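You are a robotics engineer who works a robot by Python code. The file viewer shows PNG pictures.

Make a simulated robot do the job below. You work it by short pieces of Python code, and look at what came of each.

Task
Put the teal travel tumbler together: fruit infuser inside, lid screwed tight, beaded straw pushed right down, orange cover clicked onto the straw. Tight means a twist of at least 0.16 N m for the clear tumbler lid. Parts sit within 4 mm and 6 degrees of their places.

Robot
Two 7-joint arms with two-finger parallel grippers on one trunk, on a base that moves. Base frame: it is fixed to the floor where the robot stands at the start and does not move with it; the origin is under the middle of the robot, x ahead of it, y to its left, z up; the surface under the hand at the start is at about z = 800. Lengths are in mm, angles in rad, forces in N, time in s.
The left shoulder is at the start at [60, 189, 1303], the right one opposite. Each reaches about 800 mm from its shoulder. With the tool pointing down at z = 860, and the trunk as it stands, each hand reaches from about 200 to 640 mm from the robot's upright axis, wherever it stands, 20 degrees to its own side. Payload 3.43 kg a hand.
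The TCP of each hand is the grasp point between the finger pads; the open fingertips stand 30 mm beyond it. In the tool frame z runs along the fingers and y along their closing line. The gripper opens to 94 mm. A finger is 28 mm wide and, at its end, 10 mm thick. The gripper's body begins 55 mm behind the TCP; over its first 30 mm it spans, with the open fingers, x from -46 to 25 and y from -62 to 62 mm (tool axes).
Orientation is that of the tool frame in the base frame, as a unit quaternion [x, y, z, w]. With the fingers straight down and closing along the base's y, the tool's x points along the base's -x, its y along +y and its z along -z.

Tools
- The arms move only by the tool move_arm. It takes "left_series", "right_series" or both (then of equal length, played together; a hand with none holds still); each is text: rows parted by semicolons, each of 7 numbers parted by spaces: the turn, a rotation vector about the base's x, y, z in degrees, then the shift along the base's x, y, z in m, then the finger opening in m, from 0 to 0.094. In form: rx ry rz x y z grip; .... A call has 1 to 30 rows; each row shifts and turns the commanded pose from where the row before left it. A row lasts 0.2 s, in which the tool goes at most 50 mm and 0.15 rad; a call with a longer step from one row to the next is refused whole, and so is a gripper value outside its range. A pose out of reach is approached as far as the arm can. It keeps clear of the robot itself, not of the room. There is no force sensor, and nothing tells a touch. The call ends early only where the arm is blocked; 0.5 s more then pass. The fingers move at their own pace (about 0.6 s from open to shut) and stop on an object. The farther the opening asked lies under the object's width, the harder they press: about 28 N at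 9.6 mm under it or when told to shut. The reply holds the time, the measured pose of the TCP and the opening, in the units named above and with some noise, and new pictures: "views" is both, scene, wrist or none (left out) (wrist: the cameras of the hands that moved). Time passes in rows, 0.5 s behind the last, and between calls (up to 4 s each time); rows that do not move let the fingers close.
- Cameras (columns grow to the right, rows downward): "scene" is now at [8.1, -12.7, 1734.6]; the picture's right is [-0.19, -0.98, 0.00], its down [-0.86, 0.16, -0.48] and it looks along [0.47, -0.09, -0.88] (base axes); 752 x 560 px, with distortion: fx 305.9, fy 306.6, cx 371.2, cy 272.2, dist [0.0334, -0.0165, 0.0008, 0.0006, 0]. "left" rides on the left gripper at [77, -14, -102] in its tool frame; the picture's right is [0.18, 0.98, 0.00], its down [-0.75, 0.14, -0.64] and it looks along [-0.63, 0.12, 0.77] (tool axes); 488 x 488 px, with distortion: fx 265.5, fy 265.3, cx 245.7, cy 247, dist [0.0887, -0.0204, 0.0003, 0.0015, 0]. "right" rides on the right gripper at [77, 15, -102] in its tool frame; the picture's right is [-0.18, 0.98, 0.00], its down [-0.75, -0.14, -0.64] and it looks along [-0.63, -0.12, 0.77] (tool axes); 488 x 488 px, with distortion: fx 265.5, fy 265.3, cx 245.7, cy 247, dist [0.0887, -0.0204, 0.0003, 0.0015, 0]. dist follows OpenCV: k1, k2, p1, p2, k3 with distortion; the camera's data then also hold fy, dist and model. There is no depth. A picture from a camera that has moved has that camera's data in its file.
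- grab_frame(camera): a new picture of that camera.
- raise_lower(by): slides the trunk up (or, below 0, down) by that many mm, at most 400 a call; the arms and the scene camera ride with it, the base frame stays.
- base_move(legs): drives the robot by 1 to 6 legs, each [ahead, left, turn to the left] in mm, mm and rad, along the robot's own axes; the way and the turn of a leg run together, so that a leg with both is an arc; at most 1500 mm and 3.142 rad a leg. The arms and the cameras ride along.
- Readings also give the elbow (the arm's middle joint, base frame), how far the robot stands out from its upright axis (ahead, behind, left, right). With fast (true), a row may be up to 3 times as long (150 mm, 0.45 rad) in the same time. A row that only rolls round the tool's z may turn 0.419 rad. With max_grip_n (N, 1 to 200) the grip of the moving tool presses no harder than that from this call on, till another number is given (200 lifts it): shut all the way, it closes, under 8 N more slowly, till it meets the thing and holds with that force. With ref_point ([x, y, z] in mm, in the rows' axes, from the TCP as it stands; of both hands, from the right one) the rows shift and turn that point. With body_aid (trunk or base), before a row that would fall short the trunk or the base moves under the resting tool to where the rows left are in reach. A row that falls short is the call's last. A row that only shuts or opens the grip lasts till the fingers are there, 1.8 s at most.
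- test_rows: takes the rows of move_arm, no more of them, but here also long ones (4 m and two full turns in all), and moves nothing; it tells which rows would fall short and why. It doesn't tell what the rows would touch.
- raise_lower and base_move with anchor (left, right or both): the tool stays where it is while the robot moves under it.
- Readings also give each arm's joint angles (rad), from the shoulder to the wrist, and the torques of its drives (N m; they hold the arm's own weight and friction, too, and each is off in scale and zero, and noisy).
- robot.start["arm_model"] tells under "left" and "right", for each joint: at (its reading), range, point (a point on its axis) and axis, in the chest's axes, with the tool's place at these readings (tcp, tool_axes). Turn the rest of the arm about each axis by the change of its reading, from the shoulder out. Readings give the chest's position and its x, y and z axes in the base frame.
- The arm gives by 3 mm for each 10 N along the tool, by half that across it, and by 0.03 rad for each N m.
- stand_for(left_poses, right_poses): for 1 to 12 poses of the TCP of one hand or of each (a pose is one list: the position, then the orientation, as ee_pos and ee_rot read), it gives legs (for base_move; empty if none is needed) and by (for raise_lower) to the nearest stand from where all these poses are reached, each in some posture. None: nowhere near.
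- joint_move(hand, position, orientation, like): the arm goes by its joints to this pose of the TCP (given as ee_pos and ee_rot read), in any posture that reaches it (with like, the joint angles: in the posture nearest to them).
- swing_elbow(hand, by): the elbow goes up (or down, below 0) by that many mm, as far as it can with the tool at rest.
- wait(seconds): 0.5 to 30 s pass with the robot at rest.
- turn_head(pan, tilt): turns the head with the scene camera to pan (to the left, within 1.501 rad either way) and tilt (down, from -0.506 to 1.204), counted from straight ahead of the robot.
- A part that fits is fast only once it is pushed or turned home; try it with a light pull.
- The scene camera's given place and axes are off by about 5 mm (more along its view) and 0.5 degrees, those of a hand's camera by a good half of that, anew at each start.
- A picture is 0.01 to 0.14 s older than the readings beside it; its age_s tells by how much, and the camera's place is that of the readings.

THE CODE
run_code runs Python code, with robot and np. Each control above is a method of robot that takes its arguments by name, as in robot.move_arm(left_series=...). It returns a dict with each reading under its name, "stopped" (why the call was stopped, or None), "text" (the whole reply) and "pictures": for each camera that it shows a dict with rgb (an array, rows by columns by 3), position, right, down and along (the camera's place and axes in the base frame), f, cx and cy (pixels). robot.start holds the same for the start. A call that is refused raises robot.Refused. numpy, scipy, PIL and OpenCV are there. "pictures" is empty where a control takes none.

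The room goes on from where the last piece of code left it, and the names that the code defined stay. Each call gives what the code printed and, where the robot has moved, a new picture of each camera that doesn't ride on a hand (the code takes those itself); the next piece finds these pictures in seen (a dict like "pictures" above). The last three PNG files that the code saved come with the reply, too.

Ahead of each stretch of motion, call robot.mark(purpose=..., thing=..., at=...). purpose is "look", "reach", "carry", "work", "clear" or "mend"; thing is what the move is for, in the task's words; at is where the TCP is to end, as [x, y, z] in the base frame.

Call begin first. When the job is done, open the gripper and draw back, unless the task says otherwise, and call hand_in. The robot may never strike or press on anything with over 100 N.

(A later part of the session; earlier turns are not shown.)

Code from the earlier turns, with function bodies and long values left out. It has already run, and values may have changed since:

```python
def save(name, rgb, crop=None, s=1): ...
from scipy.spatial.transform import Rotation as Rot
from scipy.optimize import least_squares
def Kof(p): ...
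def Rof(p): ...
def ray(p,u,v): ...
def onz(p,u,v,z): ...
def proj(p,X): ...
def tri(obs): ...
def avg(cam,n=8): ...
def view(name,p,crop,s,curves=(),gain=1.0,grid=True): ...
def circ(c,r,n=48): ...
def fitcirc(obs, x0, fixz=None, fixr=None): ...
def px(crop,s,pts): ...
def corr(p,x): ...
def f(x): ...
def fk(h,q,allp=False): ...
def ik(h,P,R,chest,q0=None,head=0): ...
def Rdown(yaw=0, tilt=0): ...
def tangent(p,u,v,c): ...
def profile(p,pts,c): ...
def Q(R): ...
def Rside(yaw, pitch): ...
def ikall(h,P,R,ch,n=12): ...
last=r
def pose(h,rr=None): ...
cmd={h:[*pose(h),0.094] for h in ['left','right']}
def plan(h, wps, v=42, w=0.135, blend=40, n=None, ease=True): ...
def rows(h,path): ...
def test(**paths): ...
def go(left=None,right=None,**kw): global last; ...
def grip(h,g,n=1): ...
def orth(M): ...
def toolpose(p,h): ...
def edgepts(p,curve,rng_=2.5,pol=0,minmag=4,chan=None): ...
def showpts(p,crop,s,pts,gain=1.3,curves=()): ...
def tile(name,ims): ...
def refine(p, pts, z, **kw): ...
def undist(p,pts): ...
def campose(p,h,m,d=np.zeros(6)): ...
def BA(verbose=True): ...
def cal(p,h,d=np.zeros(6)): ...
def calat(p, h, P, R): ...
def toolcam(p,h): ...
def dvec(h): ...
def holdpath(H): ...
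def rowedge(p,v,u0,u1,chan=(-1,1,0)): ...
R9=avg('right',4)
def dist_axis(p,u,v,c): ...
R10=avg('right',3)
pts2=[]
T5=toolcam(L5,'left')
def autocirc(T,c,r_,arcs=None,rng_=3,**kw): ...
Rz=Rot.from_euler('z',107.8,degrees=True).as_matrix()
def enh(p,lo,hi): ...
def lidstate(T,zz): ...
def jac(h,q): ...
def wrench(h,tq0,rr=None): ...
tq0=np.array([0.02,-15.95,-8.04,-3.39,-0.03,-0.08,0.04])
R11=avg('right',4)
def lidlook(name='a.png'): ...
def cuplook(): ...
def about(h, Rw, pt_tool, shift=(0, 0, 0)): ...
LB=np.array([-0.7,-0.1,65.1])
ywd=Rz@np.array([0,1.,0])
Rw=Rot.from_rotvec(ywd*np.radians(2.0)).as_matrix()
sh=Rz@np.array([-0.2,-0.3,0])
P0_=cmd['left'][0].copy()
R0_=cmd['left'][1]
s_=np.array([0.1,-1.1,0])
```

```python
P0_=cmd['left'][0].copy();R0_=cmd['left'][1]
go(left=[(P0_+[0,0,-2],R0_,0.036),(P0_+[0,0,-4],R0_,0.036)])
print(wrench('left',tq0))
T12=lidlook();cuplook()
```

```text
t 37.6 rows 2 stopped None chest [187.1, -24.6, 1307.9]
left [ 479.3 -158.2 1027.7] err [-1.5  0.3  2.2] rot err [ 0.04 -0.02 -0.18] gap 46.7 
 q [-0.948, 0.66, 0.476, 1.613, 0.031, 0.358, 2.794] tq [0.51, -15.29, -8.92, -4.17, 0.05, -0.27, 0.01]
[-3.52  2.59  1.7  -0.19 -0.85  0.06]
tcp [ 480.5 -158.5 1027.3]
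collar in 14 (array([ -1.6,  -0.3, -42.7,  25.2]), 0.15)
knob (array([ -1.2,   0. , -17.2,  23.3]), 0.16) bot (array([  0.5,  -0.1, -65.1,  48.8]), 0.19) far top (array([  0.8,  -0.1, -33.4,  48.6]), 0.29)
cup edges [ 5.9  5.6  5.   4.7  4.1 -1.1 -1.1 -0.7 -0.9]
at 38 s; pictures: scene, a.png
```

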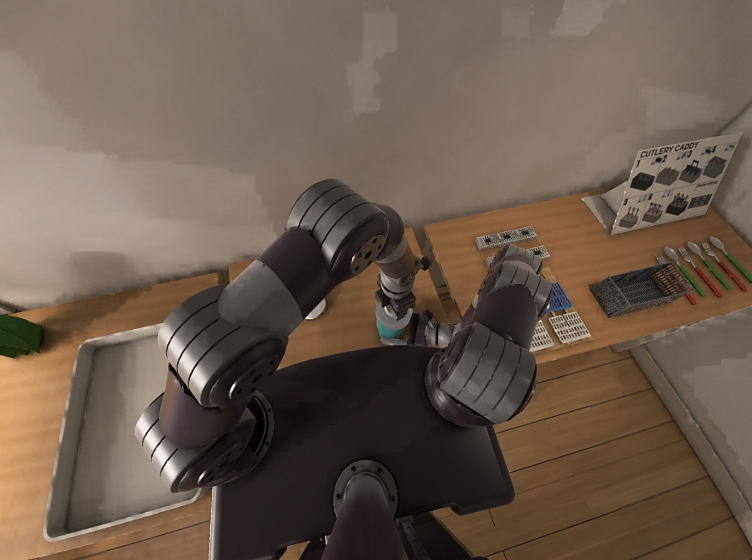

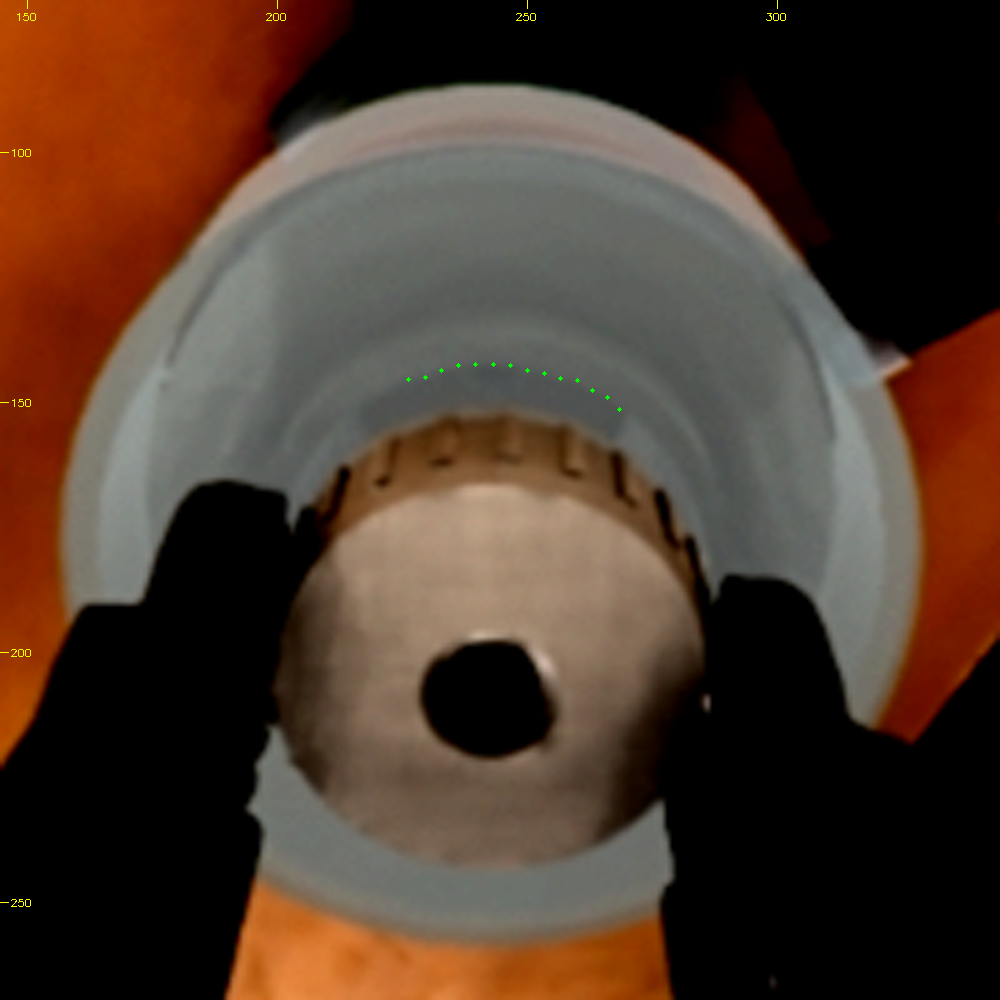

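```python
P0_=cmd['left'][0].copy();R0_=cmd['left'][1];s_=np.array([-0.5,0.35,0])
go(left=[(P0_+s_+[0,0,-1.5],R0_,0.036),(P0_+s_+[0,0,-3],R0_,0.036)])
print(wrench('left',tq0))
T13=lidlook();cuplook()
```

```text
t 38.2 rows 2 stopped None chest [186.9, -24.6, 1308.0]
left [ 479.7 -159.3 1026.4] err [-0.6 -1.1  3.9] rot err [ 0.04 -0.02 -0.18] gap 46.7 
 q [-0.946, 0.661, 0.478, 1.611, 0.033, 0.356, 2.791] tq [0.03, -12.81, -7.18, -3.71, -0.07, -0.76, 0.09]
[-2.57  3.8   9.44 -0.33  0.11 -0.06]
tcp [ 480.2 -158.6 1025.7]
knob (array([ -1.2,  -0. , -17.2,  23.3]), 0.18) bot (array([  0.5,  -0.2, -65.1,  48.8]), 0.2) far top (array([  0.9,   0.1, -33.4,  48.6]), 0.28)
cup edges [ 6.8  6.2  5.7  5.3  4.4 -1.6 -1.5 -1.1 -1. ]
at 38 s; pictures: scene, a.png
```

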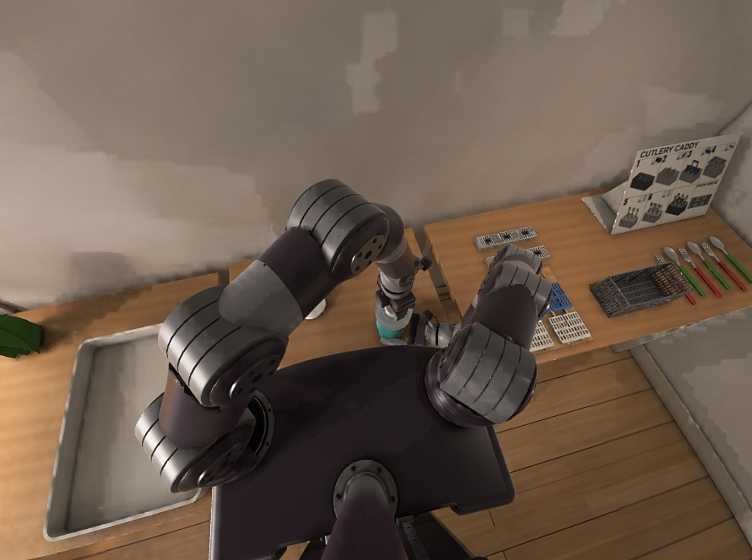

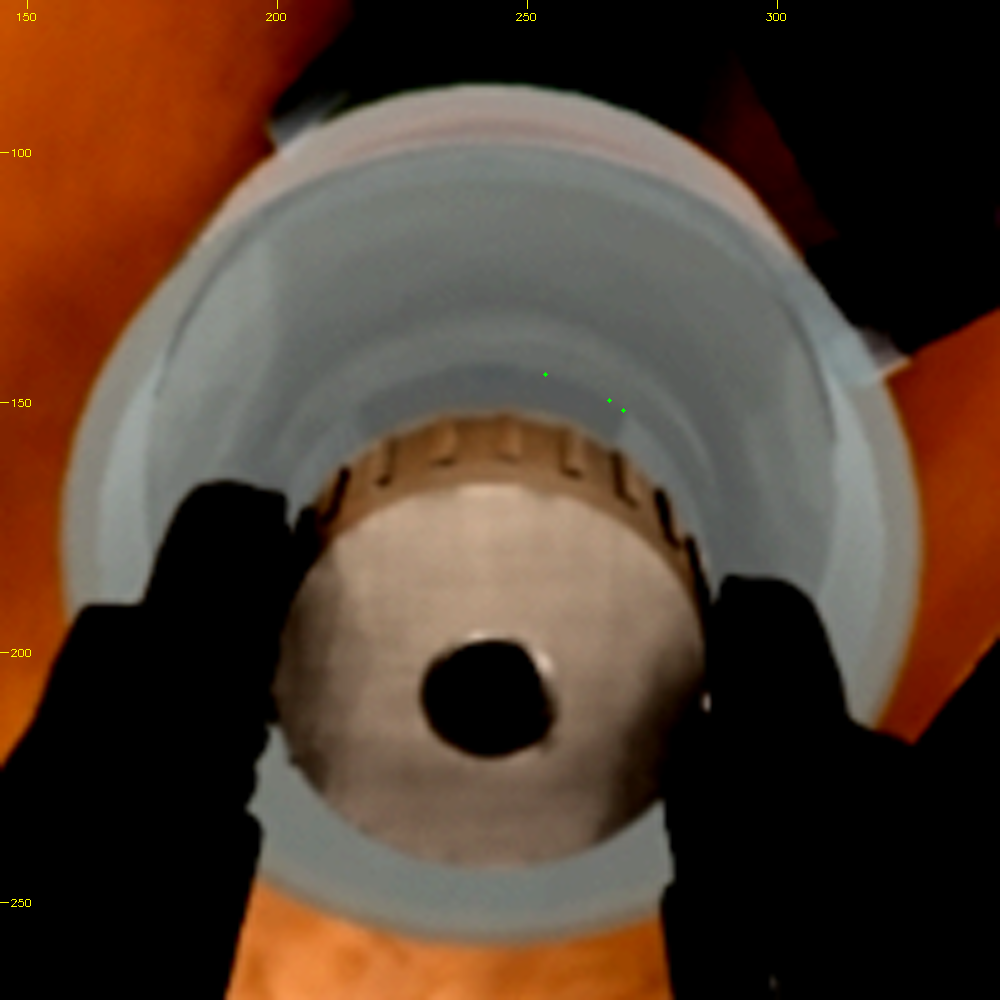

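```python
LM=np.array([-0.2,-0.1,55.])
def twist(deg,dz=0,shift=(0,0),g=0.0,step=8.2):
    n=int(np.ceil(abs(deg)/step))+1
    w=np.ones(n);w[0]=w[-1]=.5;t=np.cumsum(w)/w.sum()
    out=[]
    for x in t:
        P,R,_=about('left',Rot.from_euler('z',-deg*x,degrees=True).as_matrix(),LM,[shift[0]*min(1,4*x),shift[1]*min(1,4*x),dz*x]);out.append((P,R,g))
    return out
robot.mark(purpose="work",thing="clear tumbler lid",at=[480,-160,1022])
p=twist(200,-0.8,(-0.4,0.5));test(left=p)
go(left=p,max_grip_n=16)
turned=200
print(wrench('left',tq0),last['right_joint torques'])
T14=lidlook();cuplook()
```

```text
every row is in reach
t 43.9 rows 26 stopped None chest [187.1, -24.3, 1307.9]
left [ 479.  -160.3 1024.1] err [-1.5  0.7  2.4] rot err [-0.38 -0.27 -0.11] gap 47.3 
 q [-0.967, 0.67, 0.511, 1.525, -0.047, 0.452, -0.602] tq [0.19, -13.67, -7.24, -2.11, -0.04, 0.85, 0.07]
[-0.63  0.37  1.69 -0.92 -0.55 -0.05] [1.52, -11.06, -3.14, 1.68, -0.27, -0.66, 0.09]
tcp [ 479.1 -160.6 1023.8]
knob (array([ -1.1,   0.1, -17.2,  23.3]), 0.14) bot (array([  0.8,  -0.2, -65.1,  48.8]), 0.37) far top (array([  1.3,   0.2, -33.4,  48.6]), 0.06)
cup edges [10.5  9.8  8.5  7.9  6.3 -4.6 -4.3 -3.3 -2.6]
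at 44 s; pictures: scene, a.png
```

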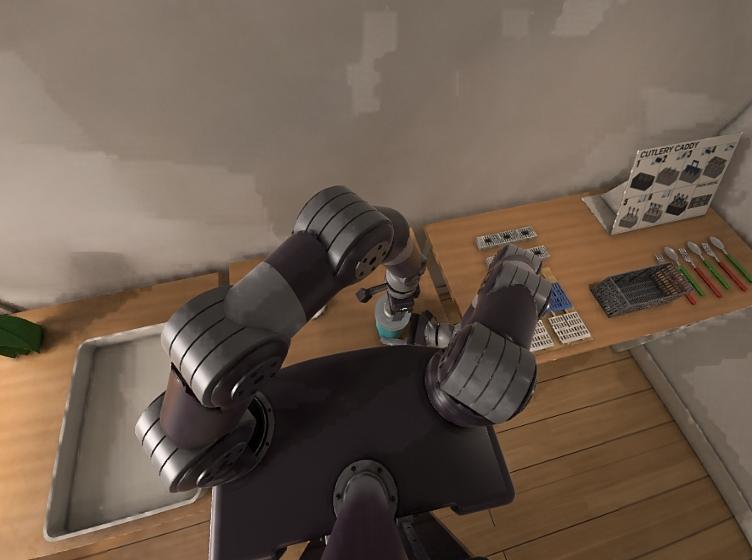

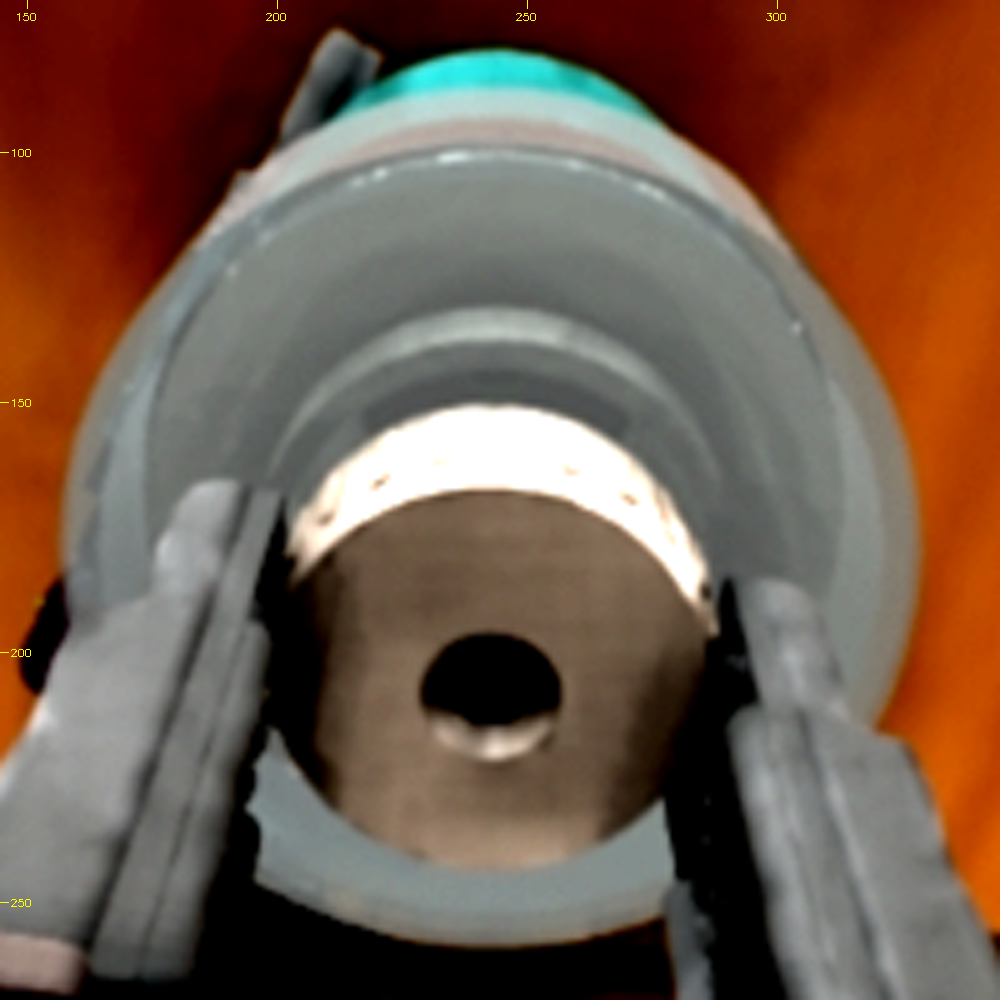

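```python
def cupedges(Rx):
    q=[]
    for v in range(125,216,6):
        u=int(np.interp(v,[110,225],[0,125]));q.append((rowedge(Rx,v,max(0,u-15),u+20,(1,0,0)),v))
    for v in range(4,135,8): q.append((rowedge(Rx,v,330,390,(1,0,0)),v))
    return q
PR,RR=np.array([474.3,-170.8,842.7]),Rside(65,20)
def cupaxis(Rx):
    C=calat(Rx,'right',PR,RR);rs=[ray(C,u,v) for u,v in cupedges(Rx)]
    def f(x):
        a=np.array([x[2],x[3],1.]);p0=np.array([x[0],x[1],905.]);out=[]
        for o,dd in rs:
            n=np.cross(a,dd);out.append(abs((o-p0)@n)/np.linalg.norm(n)-42.5)
        return out
    s=least_squares(f,[479,-160,0,0],x_scale=[1,1,.01,.01]);return s.x[:2].round(2),np.degrees(s.x[2:]).round(2),round(float(np.std(s.fun)),2)
R12=avg('right',4)
for Rx in [R9,R10,R11,R12]: print(cupaxis(Rx))
print(last['right_ee_pos'],Rot.from_matrix(pose('right')[1]@RR.T).as_rotvec(degrees=True),last['right_finger_gap'])
print(wrench('right',np.array([0.33,-10.3,-2.6,2.1,-0.45,-0.65,-0.08])))
view('b.png',R12,(0,0,488,330),2,[],1.6)
```

```text
(array([ 478.45, -160.9 ]), array([-0.76, -1.37]), 0.02)
(array([ 478.55, -160.57]), array([-0.81, -1.37]), 0.02)
(array([ 478.97, -159.42]), array([-0.85, -0.91]), 0.02)
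(array([ 479.39, -158.64]), array([-0.76, -0.68]), 0.02)
[474.3, -172.2, 842.5] [-0.09866265 -0.1582588   0.03816325] 73.3
[ 2.13  5.13 -0.08 -0.36  0.01  0.11]
at 44 s; pictures: b.png
```

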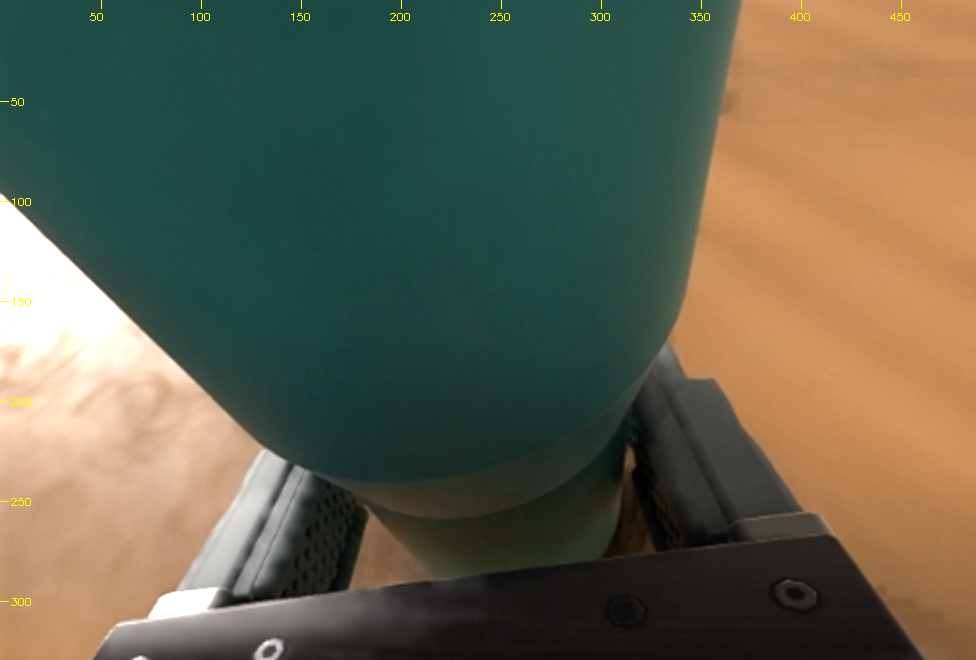

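```python
p=twist(122,-1.3,(-0.4,-1.4));test(left=p)
go(left=p)
turned+=122
print(wrench('left',tq0),wrench('right',np.array([0.33,-10.3,-2.6,2.1,-0.45,-0.65,-0.08])))
T15=lidlook();print(cupaxis(cuplook()))
```

```text
every row is in reach
t 47.5 rows 16 stopped None chest [187.5, -24.6, 1307.8]
left [ 476.3 -160.3 1022.6] err [-2.3 -0.5  2.2] rot err [ 0.37 -0.03  0.04] gap 47.3 
 q [-0.967, 0.663, 0.497, 1.587, -0.045, 0.365, -2.726] tq [-0.2, -16.36, -8.54, -3.86, -0.08, -0.46, 0.07]
[ 0.32  0.65 -0.06  0.07  0.45 -0.03] [-0.01 -1.56 -3.35  0.39 -0.01 -0.24]
tcp [ 477.3 -160.2 1022. ]
collar in 13 (array([  1.7,   0.3, -37.4,  25.2]), 0.27)
knob (array([ -1.2,  -0.1, -17.2,  23.3]), 0.18) bot (array([  0.5,  -0.1, -65.1,  48.8]), 0.19) far top (array([  1. ,   0.5, -33.4,  48.6]), 0.32)
cup edges [ 7.8  7.2  6.6  6.3  5.6 -2.6 -2.5 -2.  -1.7]
(array([ 479.26, -159.22]), array([-0.98, -1.44]), 0.02)
at 47 s; pictures: scene, a.png
```

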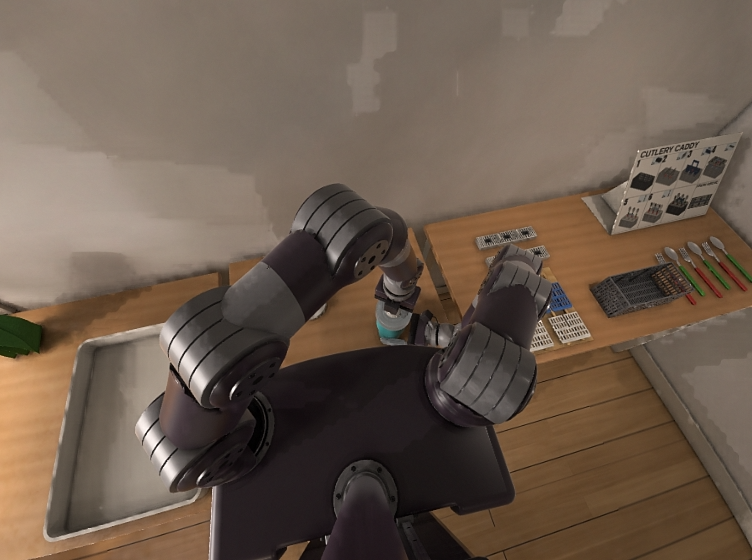

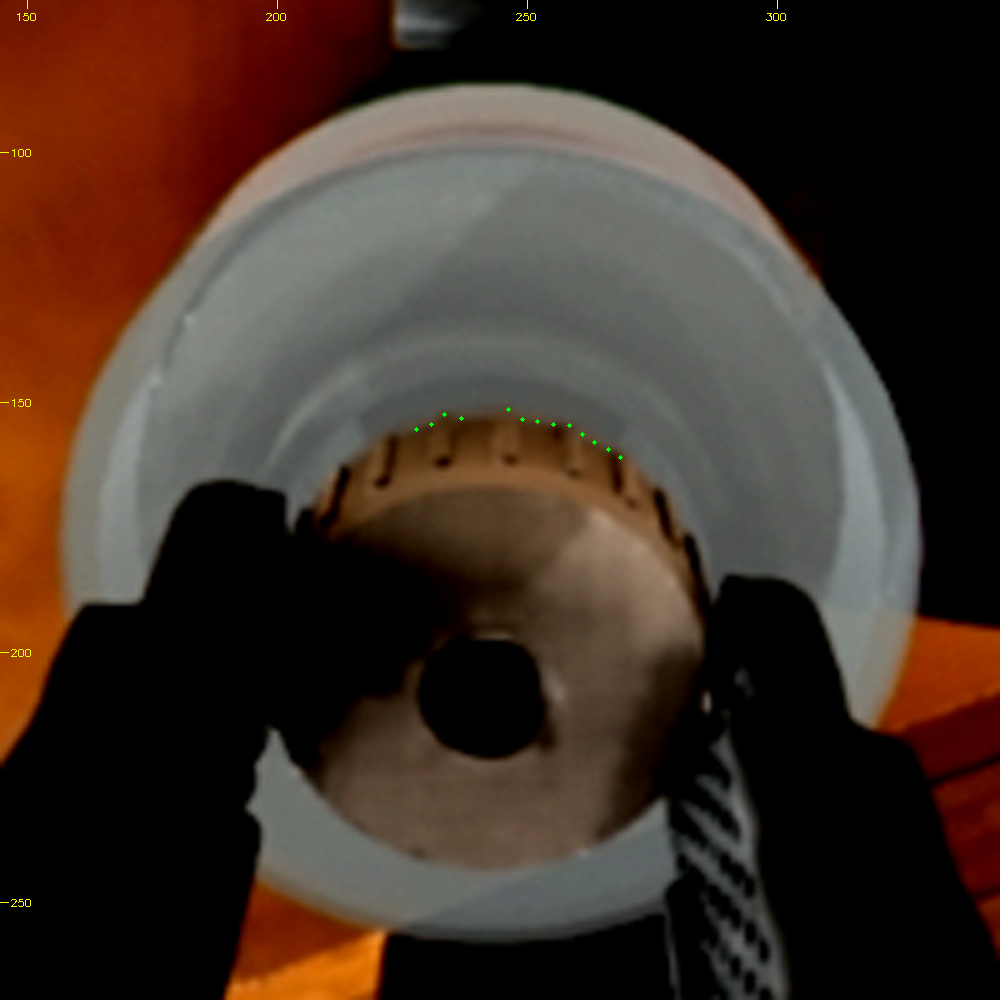

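```python
P,R,_=cmd['left'];kc=P+R@np.array([1.2,-0.1,17.2]);print(kc)
yaw0=108-322
Pu=kc+np.array([0.3,0.2,17.0])
path=[(P,R,0.064),(Pu,Rdown(yaw0+5),0.064)]
ys=np.r_[yaw0+5+np.cumsum([14]+[23]*8+[11])]
path+=[(Pu,Rdown(y),0.064) for y in ys];print(ys)
test(left=path)
go(left=path)
L9=avg('left',6);T16=toolcam(L9,'left')
ek=autocirc(T16,[0,0,-18],23.3,[(-50,50),(120,240)],rng_=4);eb=autocirc(T16,[0,0,-66],48.8,[(135,225)],rng_=4);et=autocirc(T16,[0,0,-34],48.6,[(-30,30)],rng_=4)
print('knob',fitcirc([(T16,ek)],[0,0,-17,23.4],fixz=-17.2),fitcirc([(T16,ek)],[0,0,-17,23.3],fixr=23.3),'bot',fitcirc([(T16,eb)],[0,0,-65,48.8],fixz=-65.1,fixr=48.8),'far top',fitcirc([(T16,et)],[0,0,-33,48.6],fixz=-33.4,fixr=48.6))
save('a.png',showpts(T16,(145,70,345,270),5,ek+eb+et,1.5));print(cupaxis(cuplook()))
```

```text
[ 480.17058594 -160.7008973  1003.23712925]
[-195 -172 -149 -126 -103  -80  -57  -34  -11    0]
every row is in reach
t 50.7 rows 12 stopped None chest [187.4, -24.8, 1307.9]
left [ 478.9 -161.3 1021.9] err [-1.6 -0.8  1.7] rot err [0.   0.23 0.23] gap 64.2 
 q [-0.955, 0.672, 0.503, 1.55, 0.007, 0.417, 0.951] tq [-0.3, -15.39, -7.73, -2.59, 0.06, -0.12, 0.03]
knob (array([  0.7,   0. , -17.2,  24.2]), 0.41) (array([ -2.3,  -0.4, -12.6,  23.3]), 0.39) bot (array([ -1.3,  -4.2, -65.1,  48.8]), 0.39) far top (array([  2.6,   0.1, -33.4,  48.6]), 0.07)
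cup edges [10.6 10.2  9.1  8.3  7.2 -2.8 -2.7 -2.2 -1.8]
(array([ 479.55, -158.83]), array([-0.77, -1.23]), 0.02)
at 51 s; pictures: scene, a.png
```

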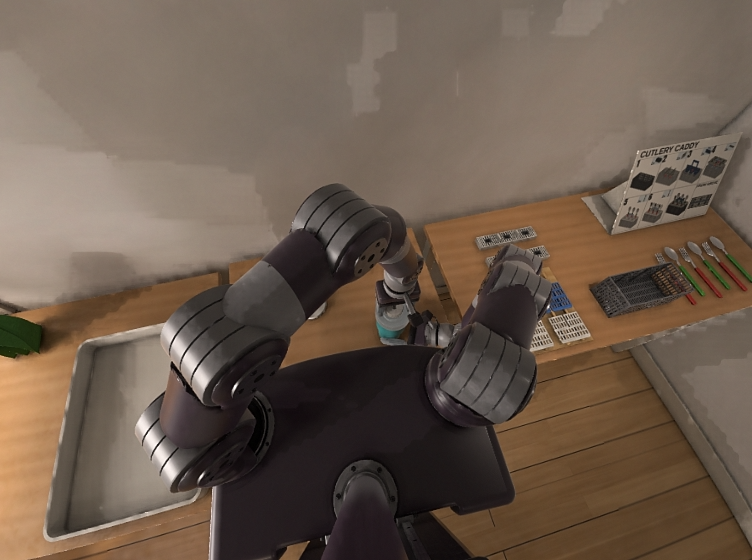

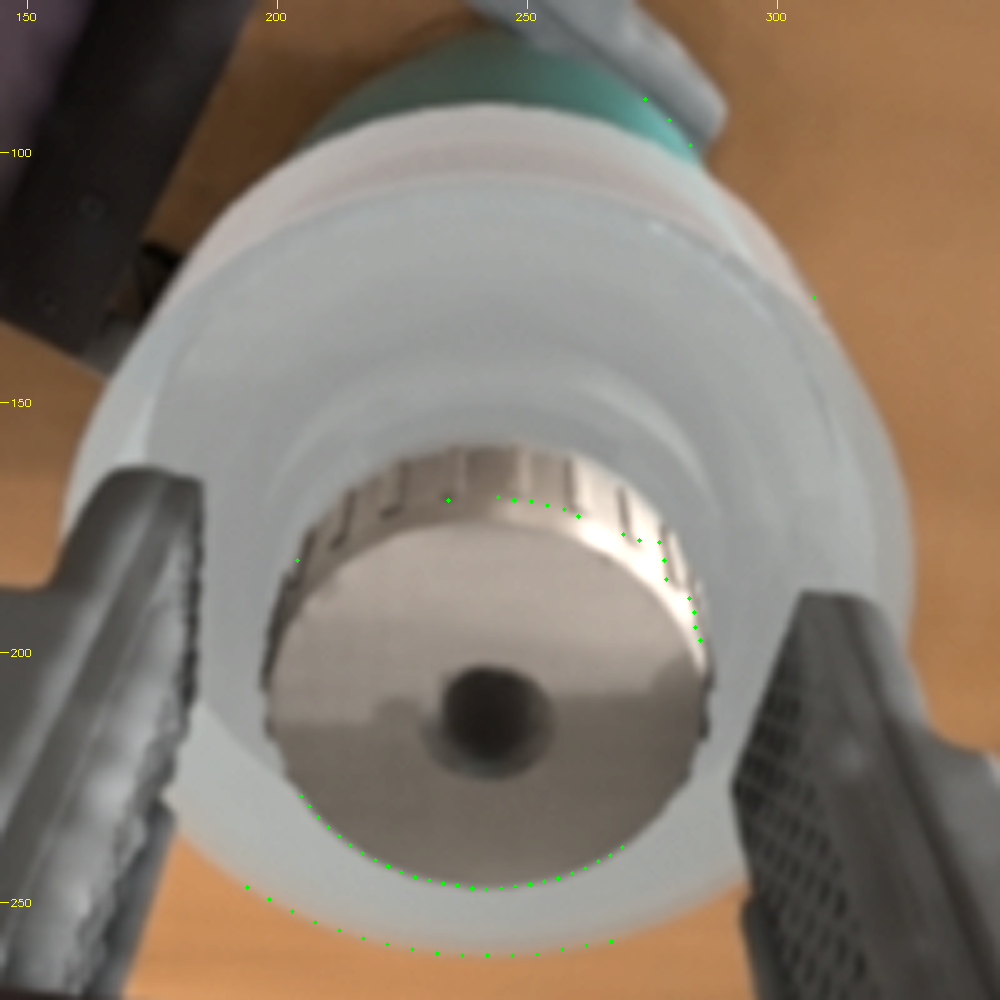

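```python
def lidfit(T,c0,rng_=2.5,name='a.png',farknob=True):
    # concentric fit of knob top, lid top (far arc) and lid bottom (near arc); returns centre of the knob top in the pseudo frame
    c=np.array(c0,float)
    for it in range(2):
        sets=[(autocirc(T,c,23.2,[(-55,55)],rng_=rng_),0,23.2),(autocirc(T,c,23.2,[(135,225)],rng_=1.5),0,23.2),(autocirc(T,c+[0,0,-16.2],48.6,[(-30,30),(100,120),(240,260)],rng_=rng_),-16.2,48.6),(autocirc(T,c+[0,0,-47.9],48.8,[(135,225)],rng_=rng_),-47.9,48.8)]
        rs=[([ray(T,u,v) for u,v in e_],dz,r_) for e_,dz,r_ in sets]
        def f(x): return np.array([np.hypot(*((o+dd*(x[2]+dz-o[2])/dd[2])[:2]-x[:2]))-r_ for e_,dz,r_ in rs for o,dd in e_])
        s=least_squares(f,c,loss='soft_l1',f_scale=.3);c=s.x
    if name: save(name,showpts(T,(145,60,345,270),5,sum([x[0] for x in sets],[]),1.4))
    return c.round(2),round(float(np.std(s.fun)),2)
print(lidfit(T16,[2.5,0,-18]))
print('check at first grasp',lidfit(T5,[-.5,-.5,-17.2],name=None))
```

```text
(array([  2.4 ,   0.19, -17.53]), 0.29)
check at first grasp (array([ -0.6,  -0.6, -17.4]), 0.14)
at 51 s; pictures: a.png
```

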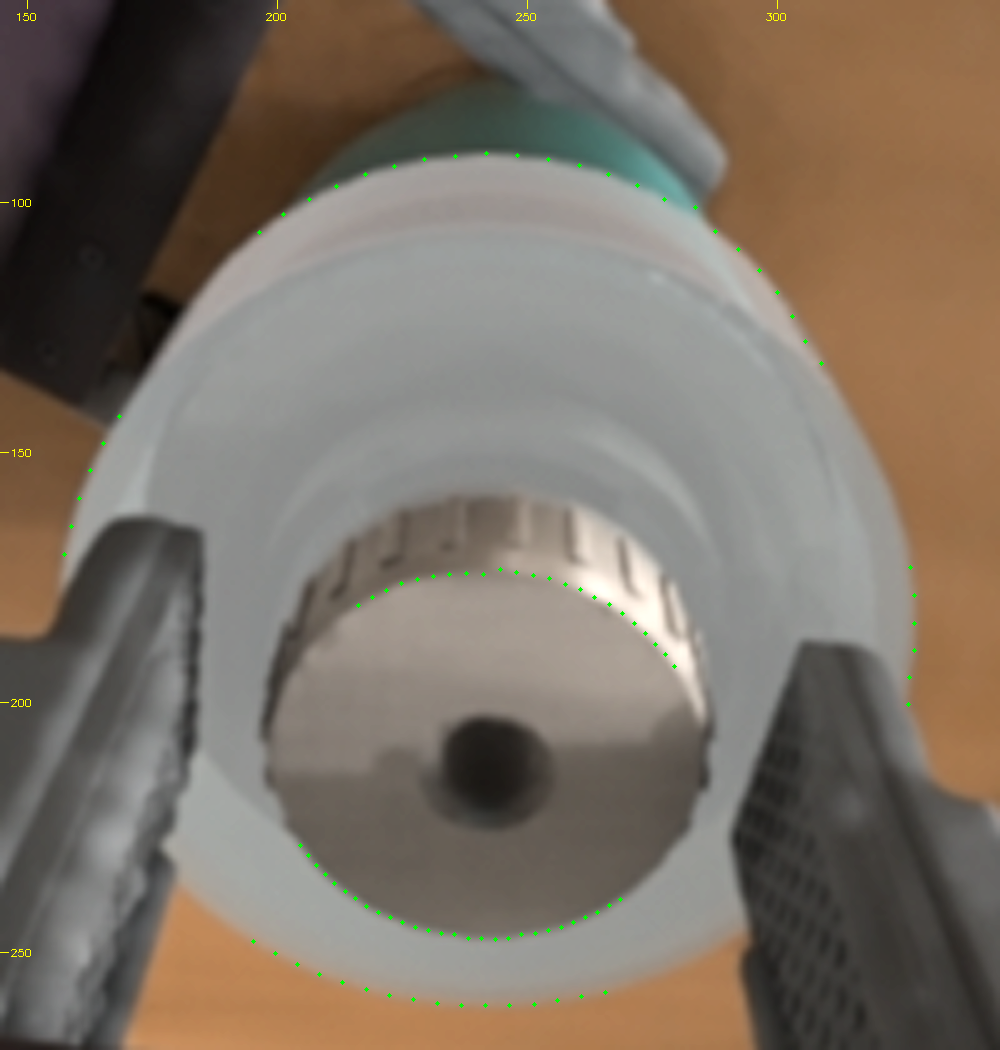

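```python
P,R,_=cmd['left'];Pn=P+[1.8,0.2,0]
go(left=[(Pn,R,0.056),(Pn,R,0.0)])
tq1=np.array(last['left_joint torques'])
LM=np.array([0,0,55.])
go(left=twist(80,-0.9,step=12));turned+=80
print(wrench('left',tq0),wrench('right',np.array([0.33,-10.3,-2.6,2.1,-0.45,-0.65,-0.08])))
L10=avg('left',6);T17=toolcam(L10,'left');print(lidfit(T17,[0.6,0,-17.5]));print(cupaxis(cuplook()))
```

```text
t 52.2 rows 2 stopped None chest [187.3, -24.6, 1307.9]
left [ 481.9 -159.5 1022.9] err [-0.4  0.8  2.7] rot err [ 0.11  0.23 -0.23] gap 46.5 
 q [-0.949, 0.677, 0.501, 1.545, 0.005, 0.422, 0.939] tq [0.65, -15.17, -8.12, -3.23, 0.06, -0.16, 0.02]
t 54.2 rows 8 stopped None chest [187.4, -24.7, 1307.9]
left [ 480.8 -160.8 1021.9] err [-1.5 -0.5  2.6] rot err [ 0.15  0.18 -0.02] gap 46.5 
 q [-0.951, 0.677, 0.506, 1.534, 0.003, 0.426, -0.45] tq [0.58, -15.78, -8.73, -3.4, -0.04, -0.23, 0.03]
[-1.08 -0.92 -0.6   0.3  -0.14  0.01] [ 1.29 -0.23 -1.89  0.06  0.14 -0.19]
(array([  0.74,   0.02, -17.24]), 0.28)
cup edges [10.7 10.7 10.   9.1  7.6 -2.8 -2.6 -2.2 -1.8]
(array([ 479.65, -158.75]), array([-0.72, -1.23]), 0.02)
at 54 s; pictures: scene, a.png
```

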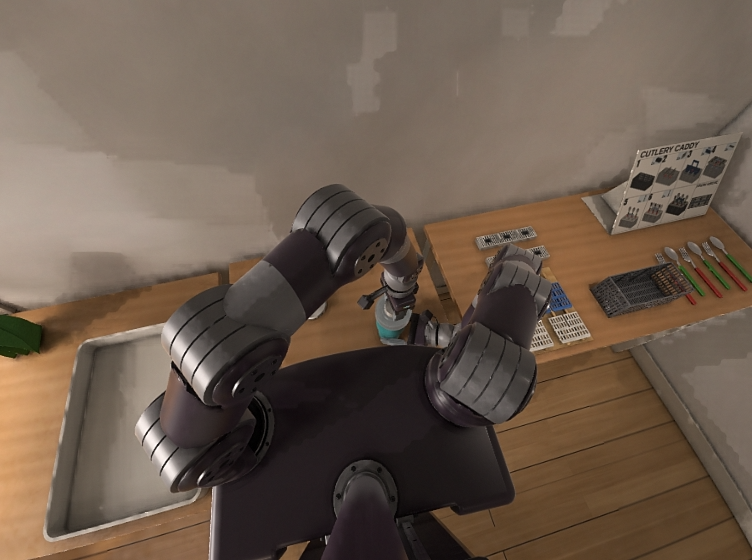

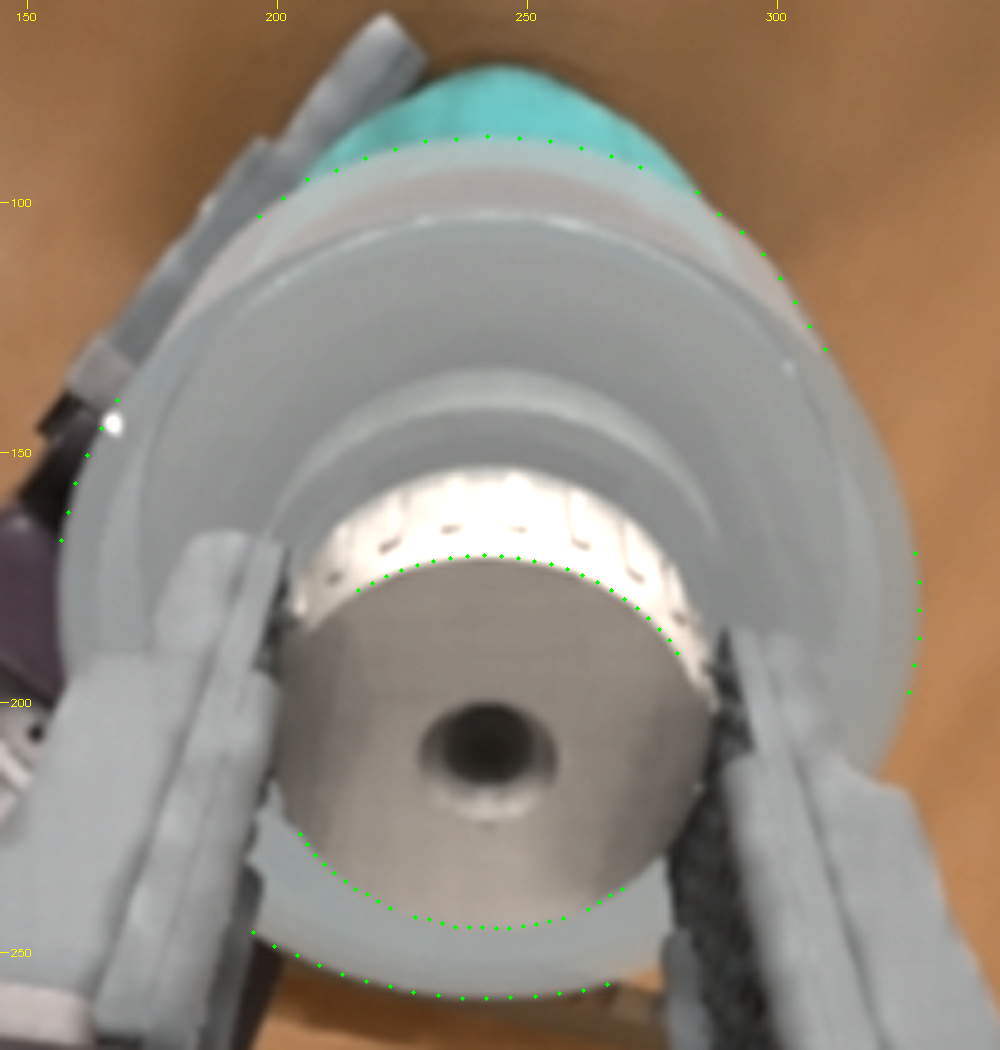

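```python
go(left=twist(65,-0.8,step=12));turned+=65
print(wrench('left',tq0),wrench('right',np.array([0.33,-10.3,-2.6,2.1,-0.45,-0.65,-0.08])))
L10=avg('left',6);T17=toolcam(L10,'left');print(lidfit(T17,[0.6,0,-17.5]));print(cupaxis(cuplook()))
```

```text
t 56.1 rows 7 stopped None chest [187.2, -24.6, 1307.9]
left [ 481.4 -160.5 1021.2] err [-0.9 -0.2  2.7] rot err [ 0.15  0.29 -0.2 ] gap 46.5 
 q [-0.949, 0.675, 0.515, 1.531, 0.007, 0.422, -1.595] tq [1.31, -15.04, -8.49, -4.0, -0.16, -0.35, 0.01]
[-4.85  1.12  2.78 -0.16 -0.64  0.03] [ 2.25 -0.45 -3.14  0.41  0.06 -0.37]
(array([  0.77,   0.1 , -17.5 ]), 0.28)
cup edges [-2.6 10.8 10.7  9.8  7.9 -2.8 -2.4 -2.2 -1.8]
(array([ 479.76, -158.64]), array([-0.62, -1.18]), 0.02)
at 56 s; pictures: scene, a.png
```

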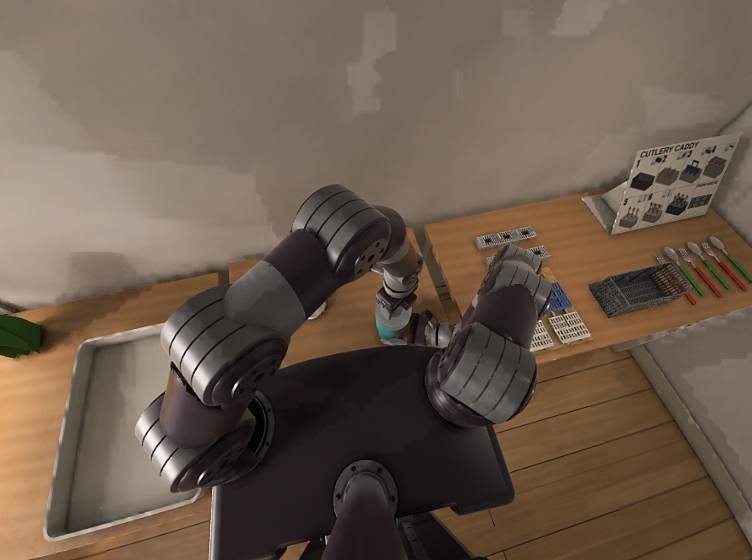

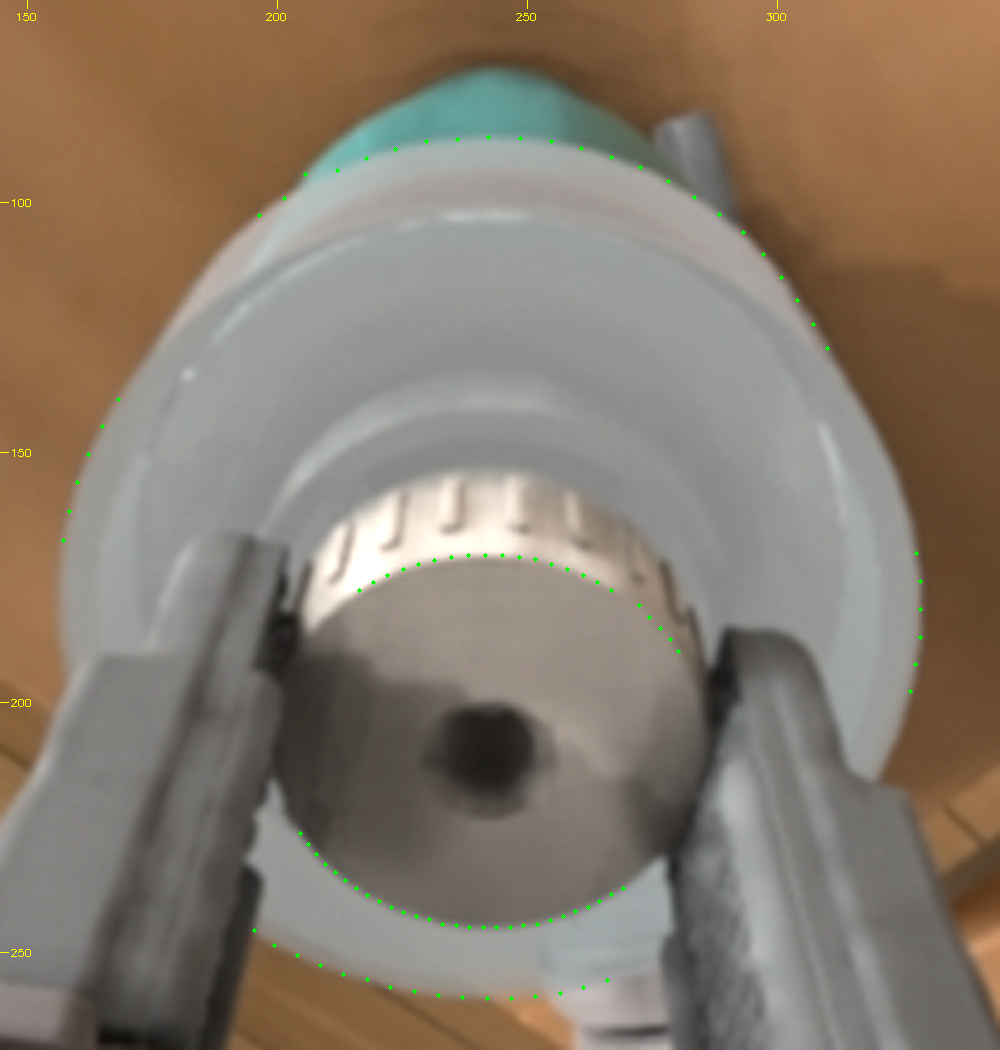

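```python
go(left=twist(72,-0.7,(-0.6,0.1),step=10));turned+=72
print(wrench('left',tq0),wrench('right',np.array([0.33,-10.3,-2.6,2.1,-0.45,-0.65,-0.08])))
L10=avg('left',6);T17=toolcam(L10,'left');print(lidfit(T17,[0.6,0,-17.5]));print(cupaxis(cuplook()))
```

```text
t 58.5 rows 9 stopped None chest [187.5, -24.7, 1307.9]
left [ 480.4 -161.  1019.5] err [-1.3 -0.8  1.7] rot err [0.   0.   0.06] gap 46.5 
 q [-0.953, 0.672, 0.522, 1.531, 0.002, 0.417, -2.838] tq [0.57, -15.6, -8.57, -3.76, -0.12, -0.34, -0.05]
[-2.23  0.38  1.    0.12 -0.29  0.09] [ 2.44  0.43 -3.96  0.23 -0.04 -0.43]
(array([  0.74,   0.16, -17.35]), 0.3)
cup edges [10.8 10.7 10.1  9.3  7.8 -1.3 -1.3 -1.3 -1.4]
(array([ 479.75, -158.93]), array([-0.61, -1.65]), 0.02)
at 58 s; pictures: scene, a.png
```

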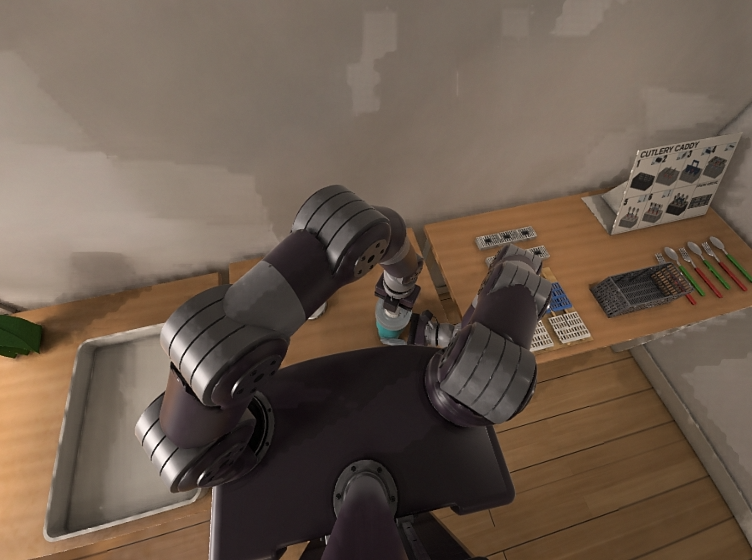

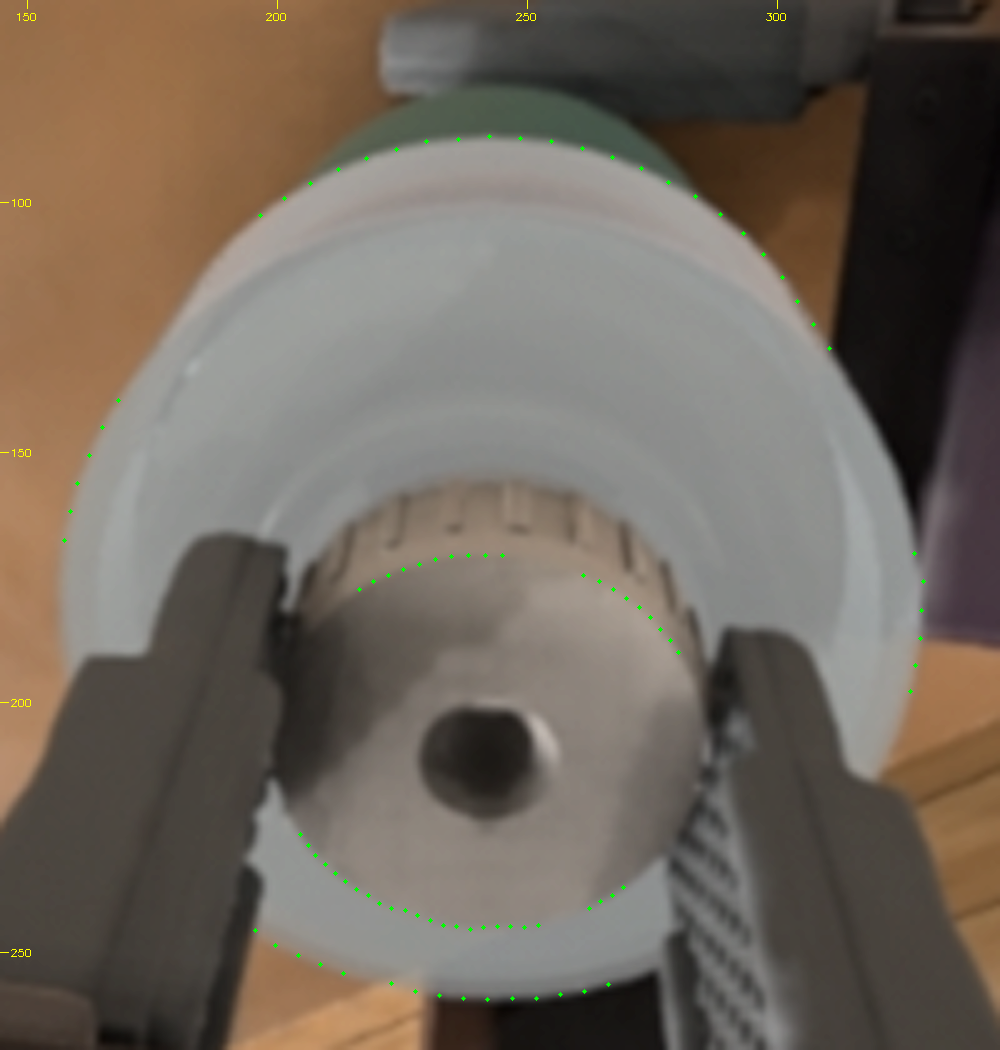

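```python
P,R,_=cmd['left'];yaw0=-217
ys=yaw0+np.cumsum([14]+[23]*7+[12]);print(ys)
Pn=P+[0.3,0.2,0]
path=[(P,R,0.064)]+[(P,Rdown(y),0.064) for y in ys]+[(P,Rdown(ys[-1]),0.0)]
go(left=path)
L10=avg('left',6);T17=toolcam(L10,'left');print(lidfit(T17,[0.6,0,-17.5],name='b.png'))
tq1=np.array(last['left_joint torques'])
go(left=twist(36,-0.4,step=8));turned+=36
print(wrench('left',tq0),wrench('right',np.array([0.33,-10.3,-2.6,2.1,-0.45,-0.65,-0.08])))
L10=avg('left',6);T17=toolcam(L10,'left');print(lidfit(T17,[0.6,0,-17.5]));print(cupaxis(cuplook()))
```

```text
[-203 -180 -157 -134 -111  -88  -65  -42  -30]
t 63.3 rows 11 stopped None chest [188.0, -23.2, 1309.6]
left [ 481.3 -159.2 1021.1] err [-0.4  1.   3.3] rot err [0.   0.   0.09] gap 46.2 
 q [-0.951, 0.691, 0.482, 1.557, 0.0, 0.408, 0.426] tq [-0.04, -13.7, -7.82, -3.08, 0.04, 0.02, 0.13]
(array([  0.4 ,  -0.03, -18.33]), 0.23)
t 65.0 rows 6 stopped None chest [187.7, -23.4, 1309.6]
left [ 481.7 -159.  1021.1] err [0.  1.2 3.7] rot err [ 0.19 -0.12  0.91] gap 47.1 
 q [-0.951, 0.691, 0.483, 1.552, -0.005, 0.415, -0.183] tq [-1.23, -13.18, -7.04, -2.9, -0.07, -0.44, -0.46]
[ 0.79  2.09  6.64  0.46 -0.47  0.5 ] [-2.47 -5.76 -2.37  0.11 -0.34 -1.02]
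(array([  1.29,   0.35, -17.68]), 0.21)
cup edges [-8.  10.4  4.4 -8.   3.7 -7.8 -7.5 -7.  -6.6]
(array([ 478.03, -158.76]), array([-2.46, -4.15]), 0.65)
at 65 s; pictures: scene, b.png, a.png
```

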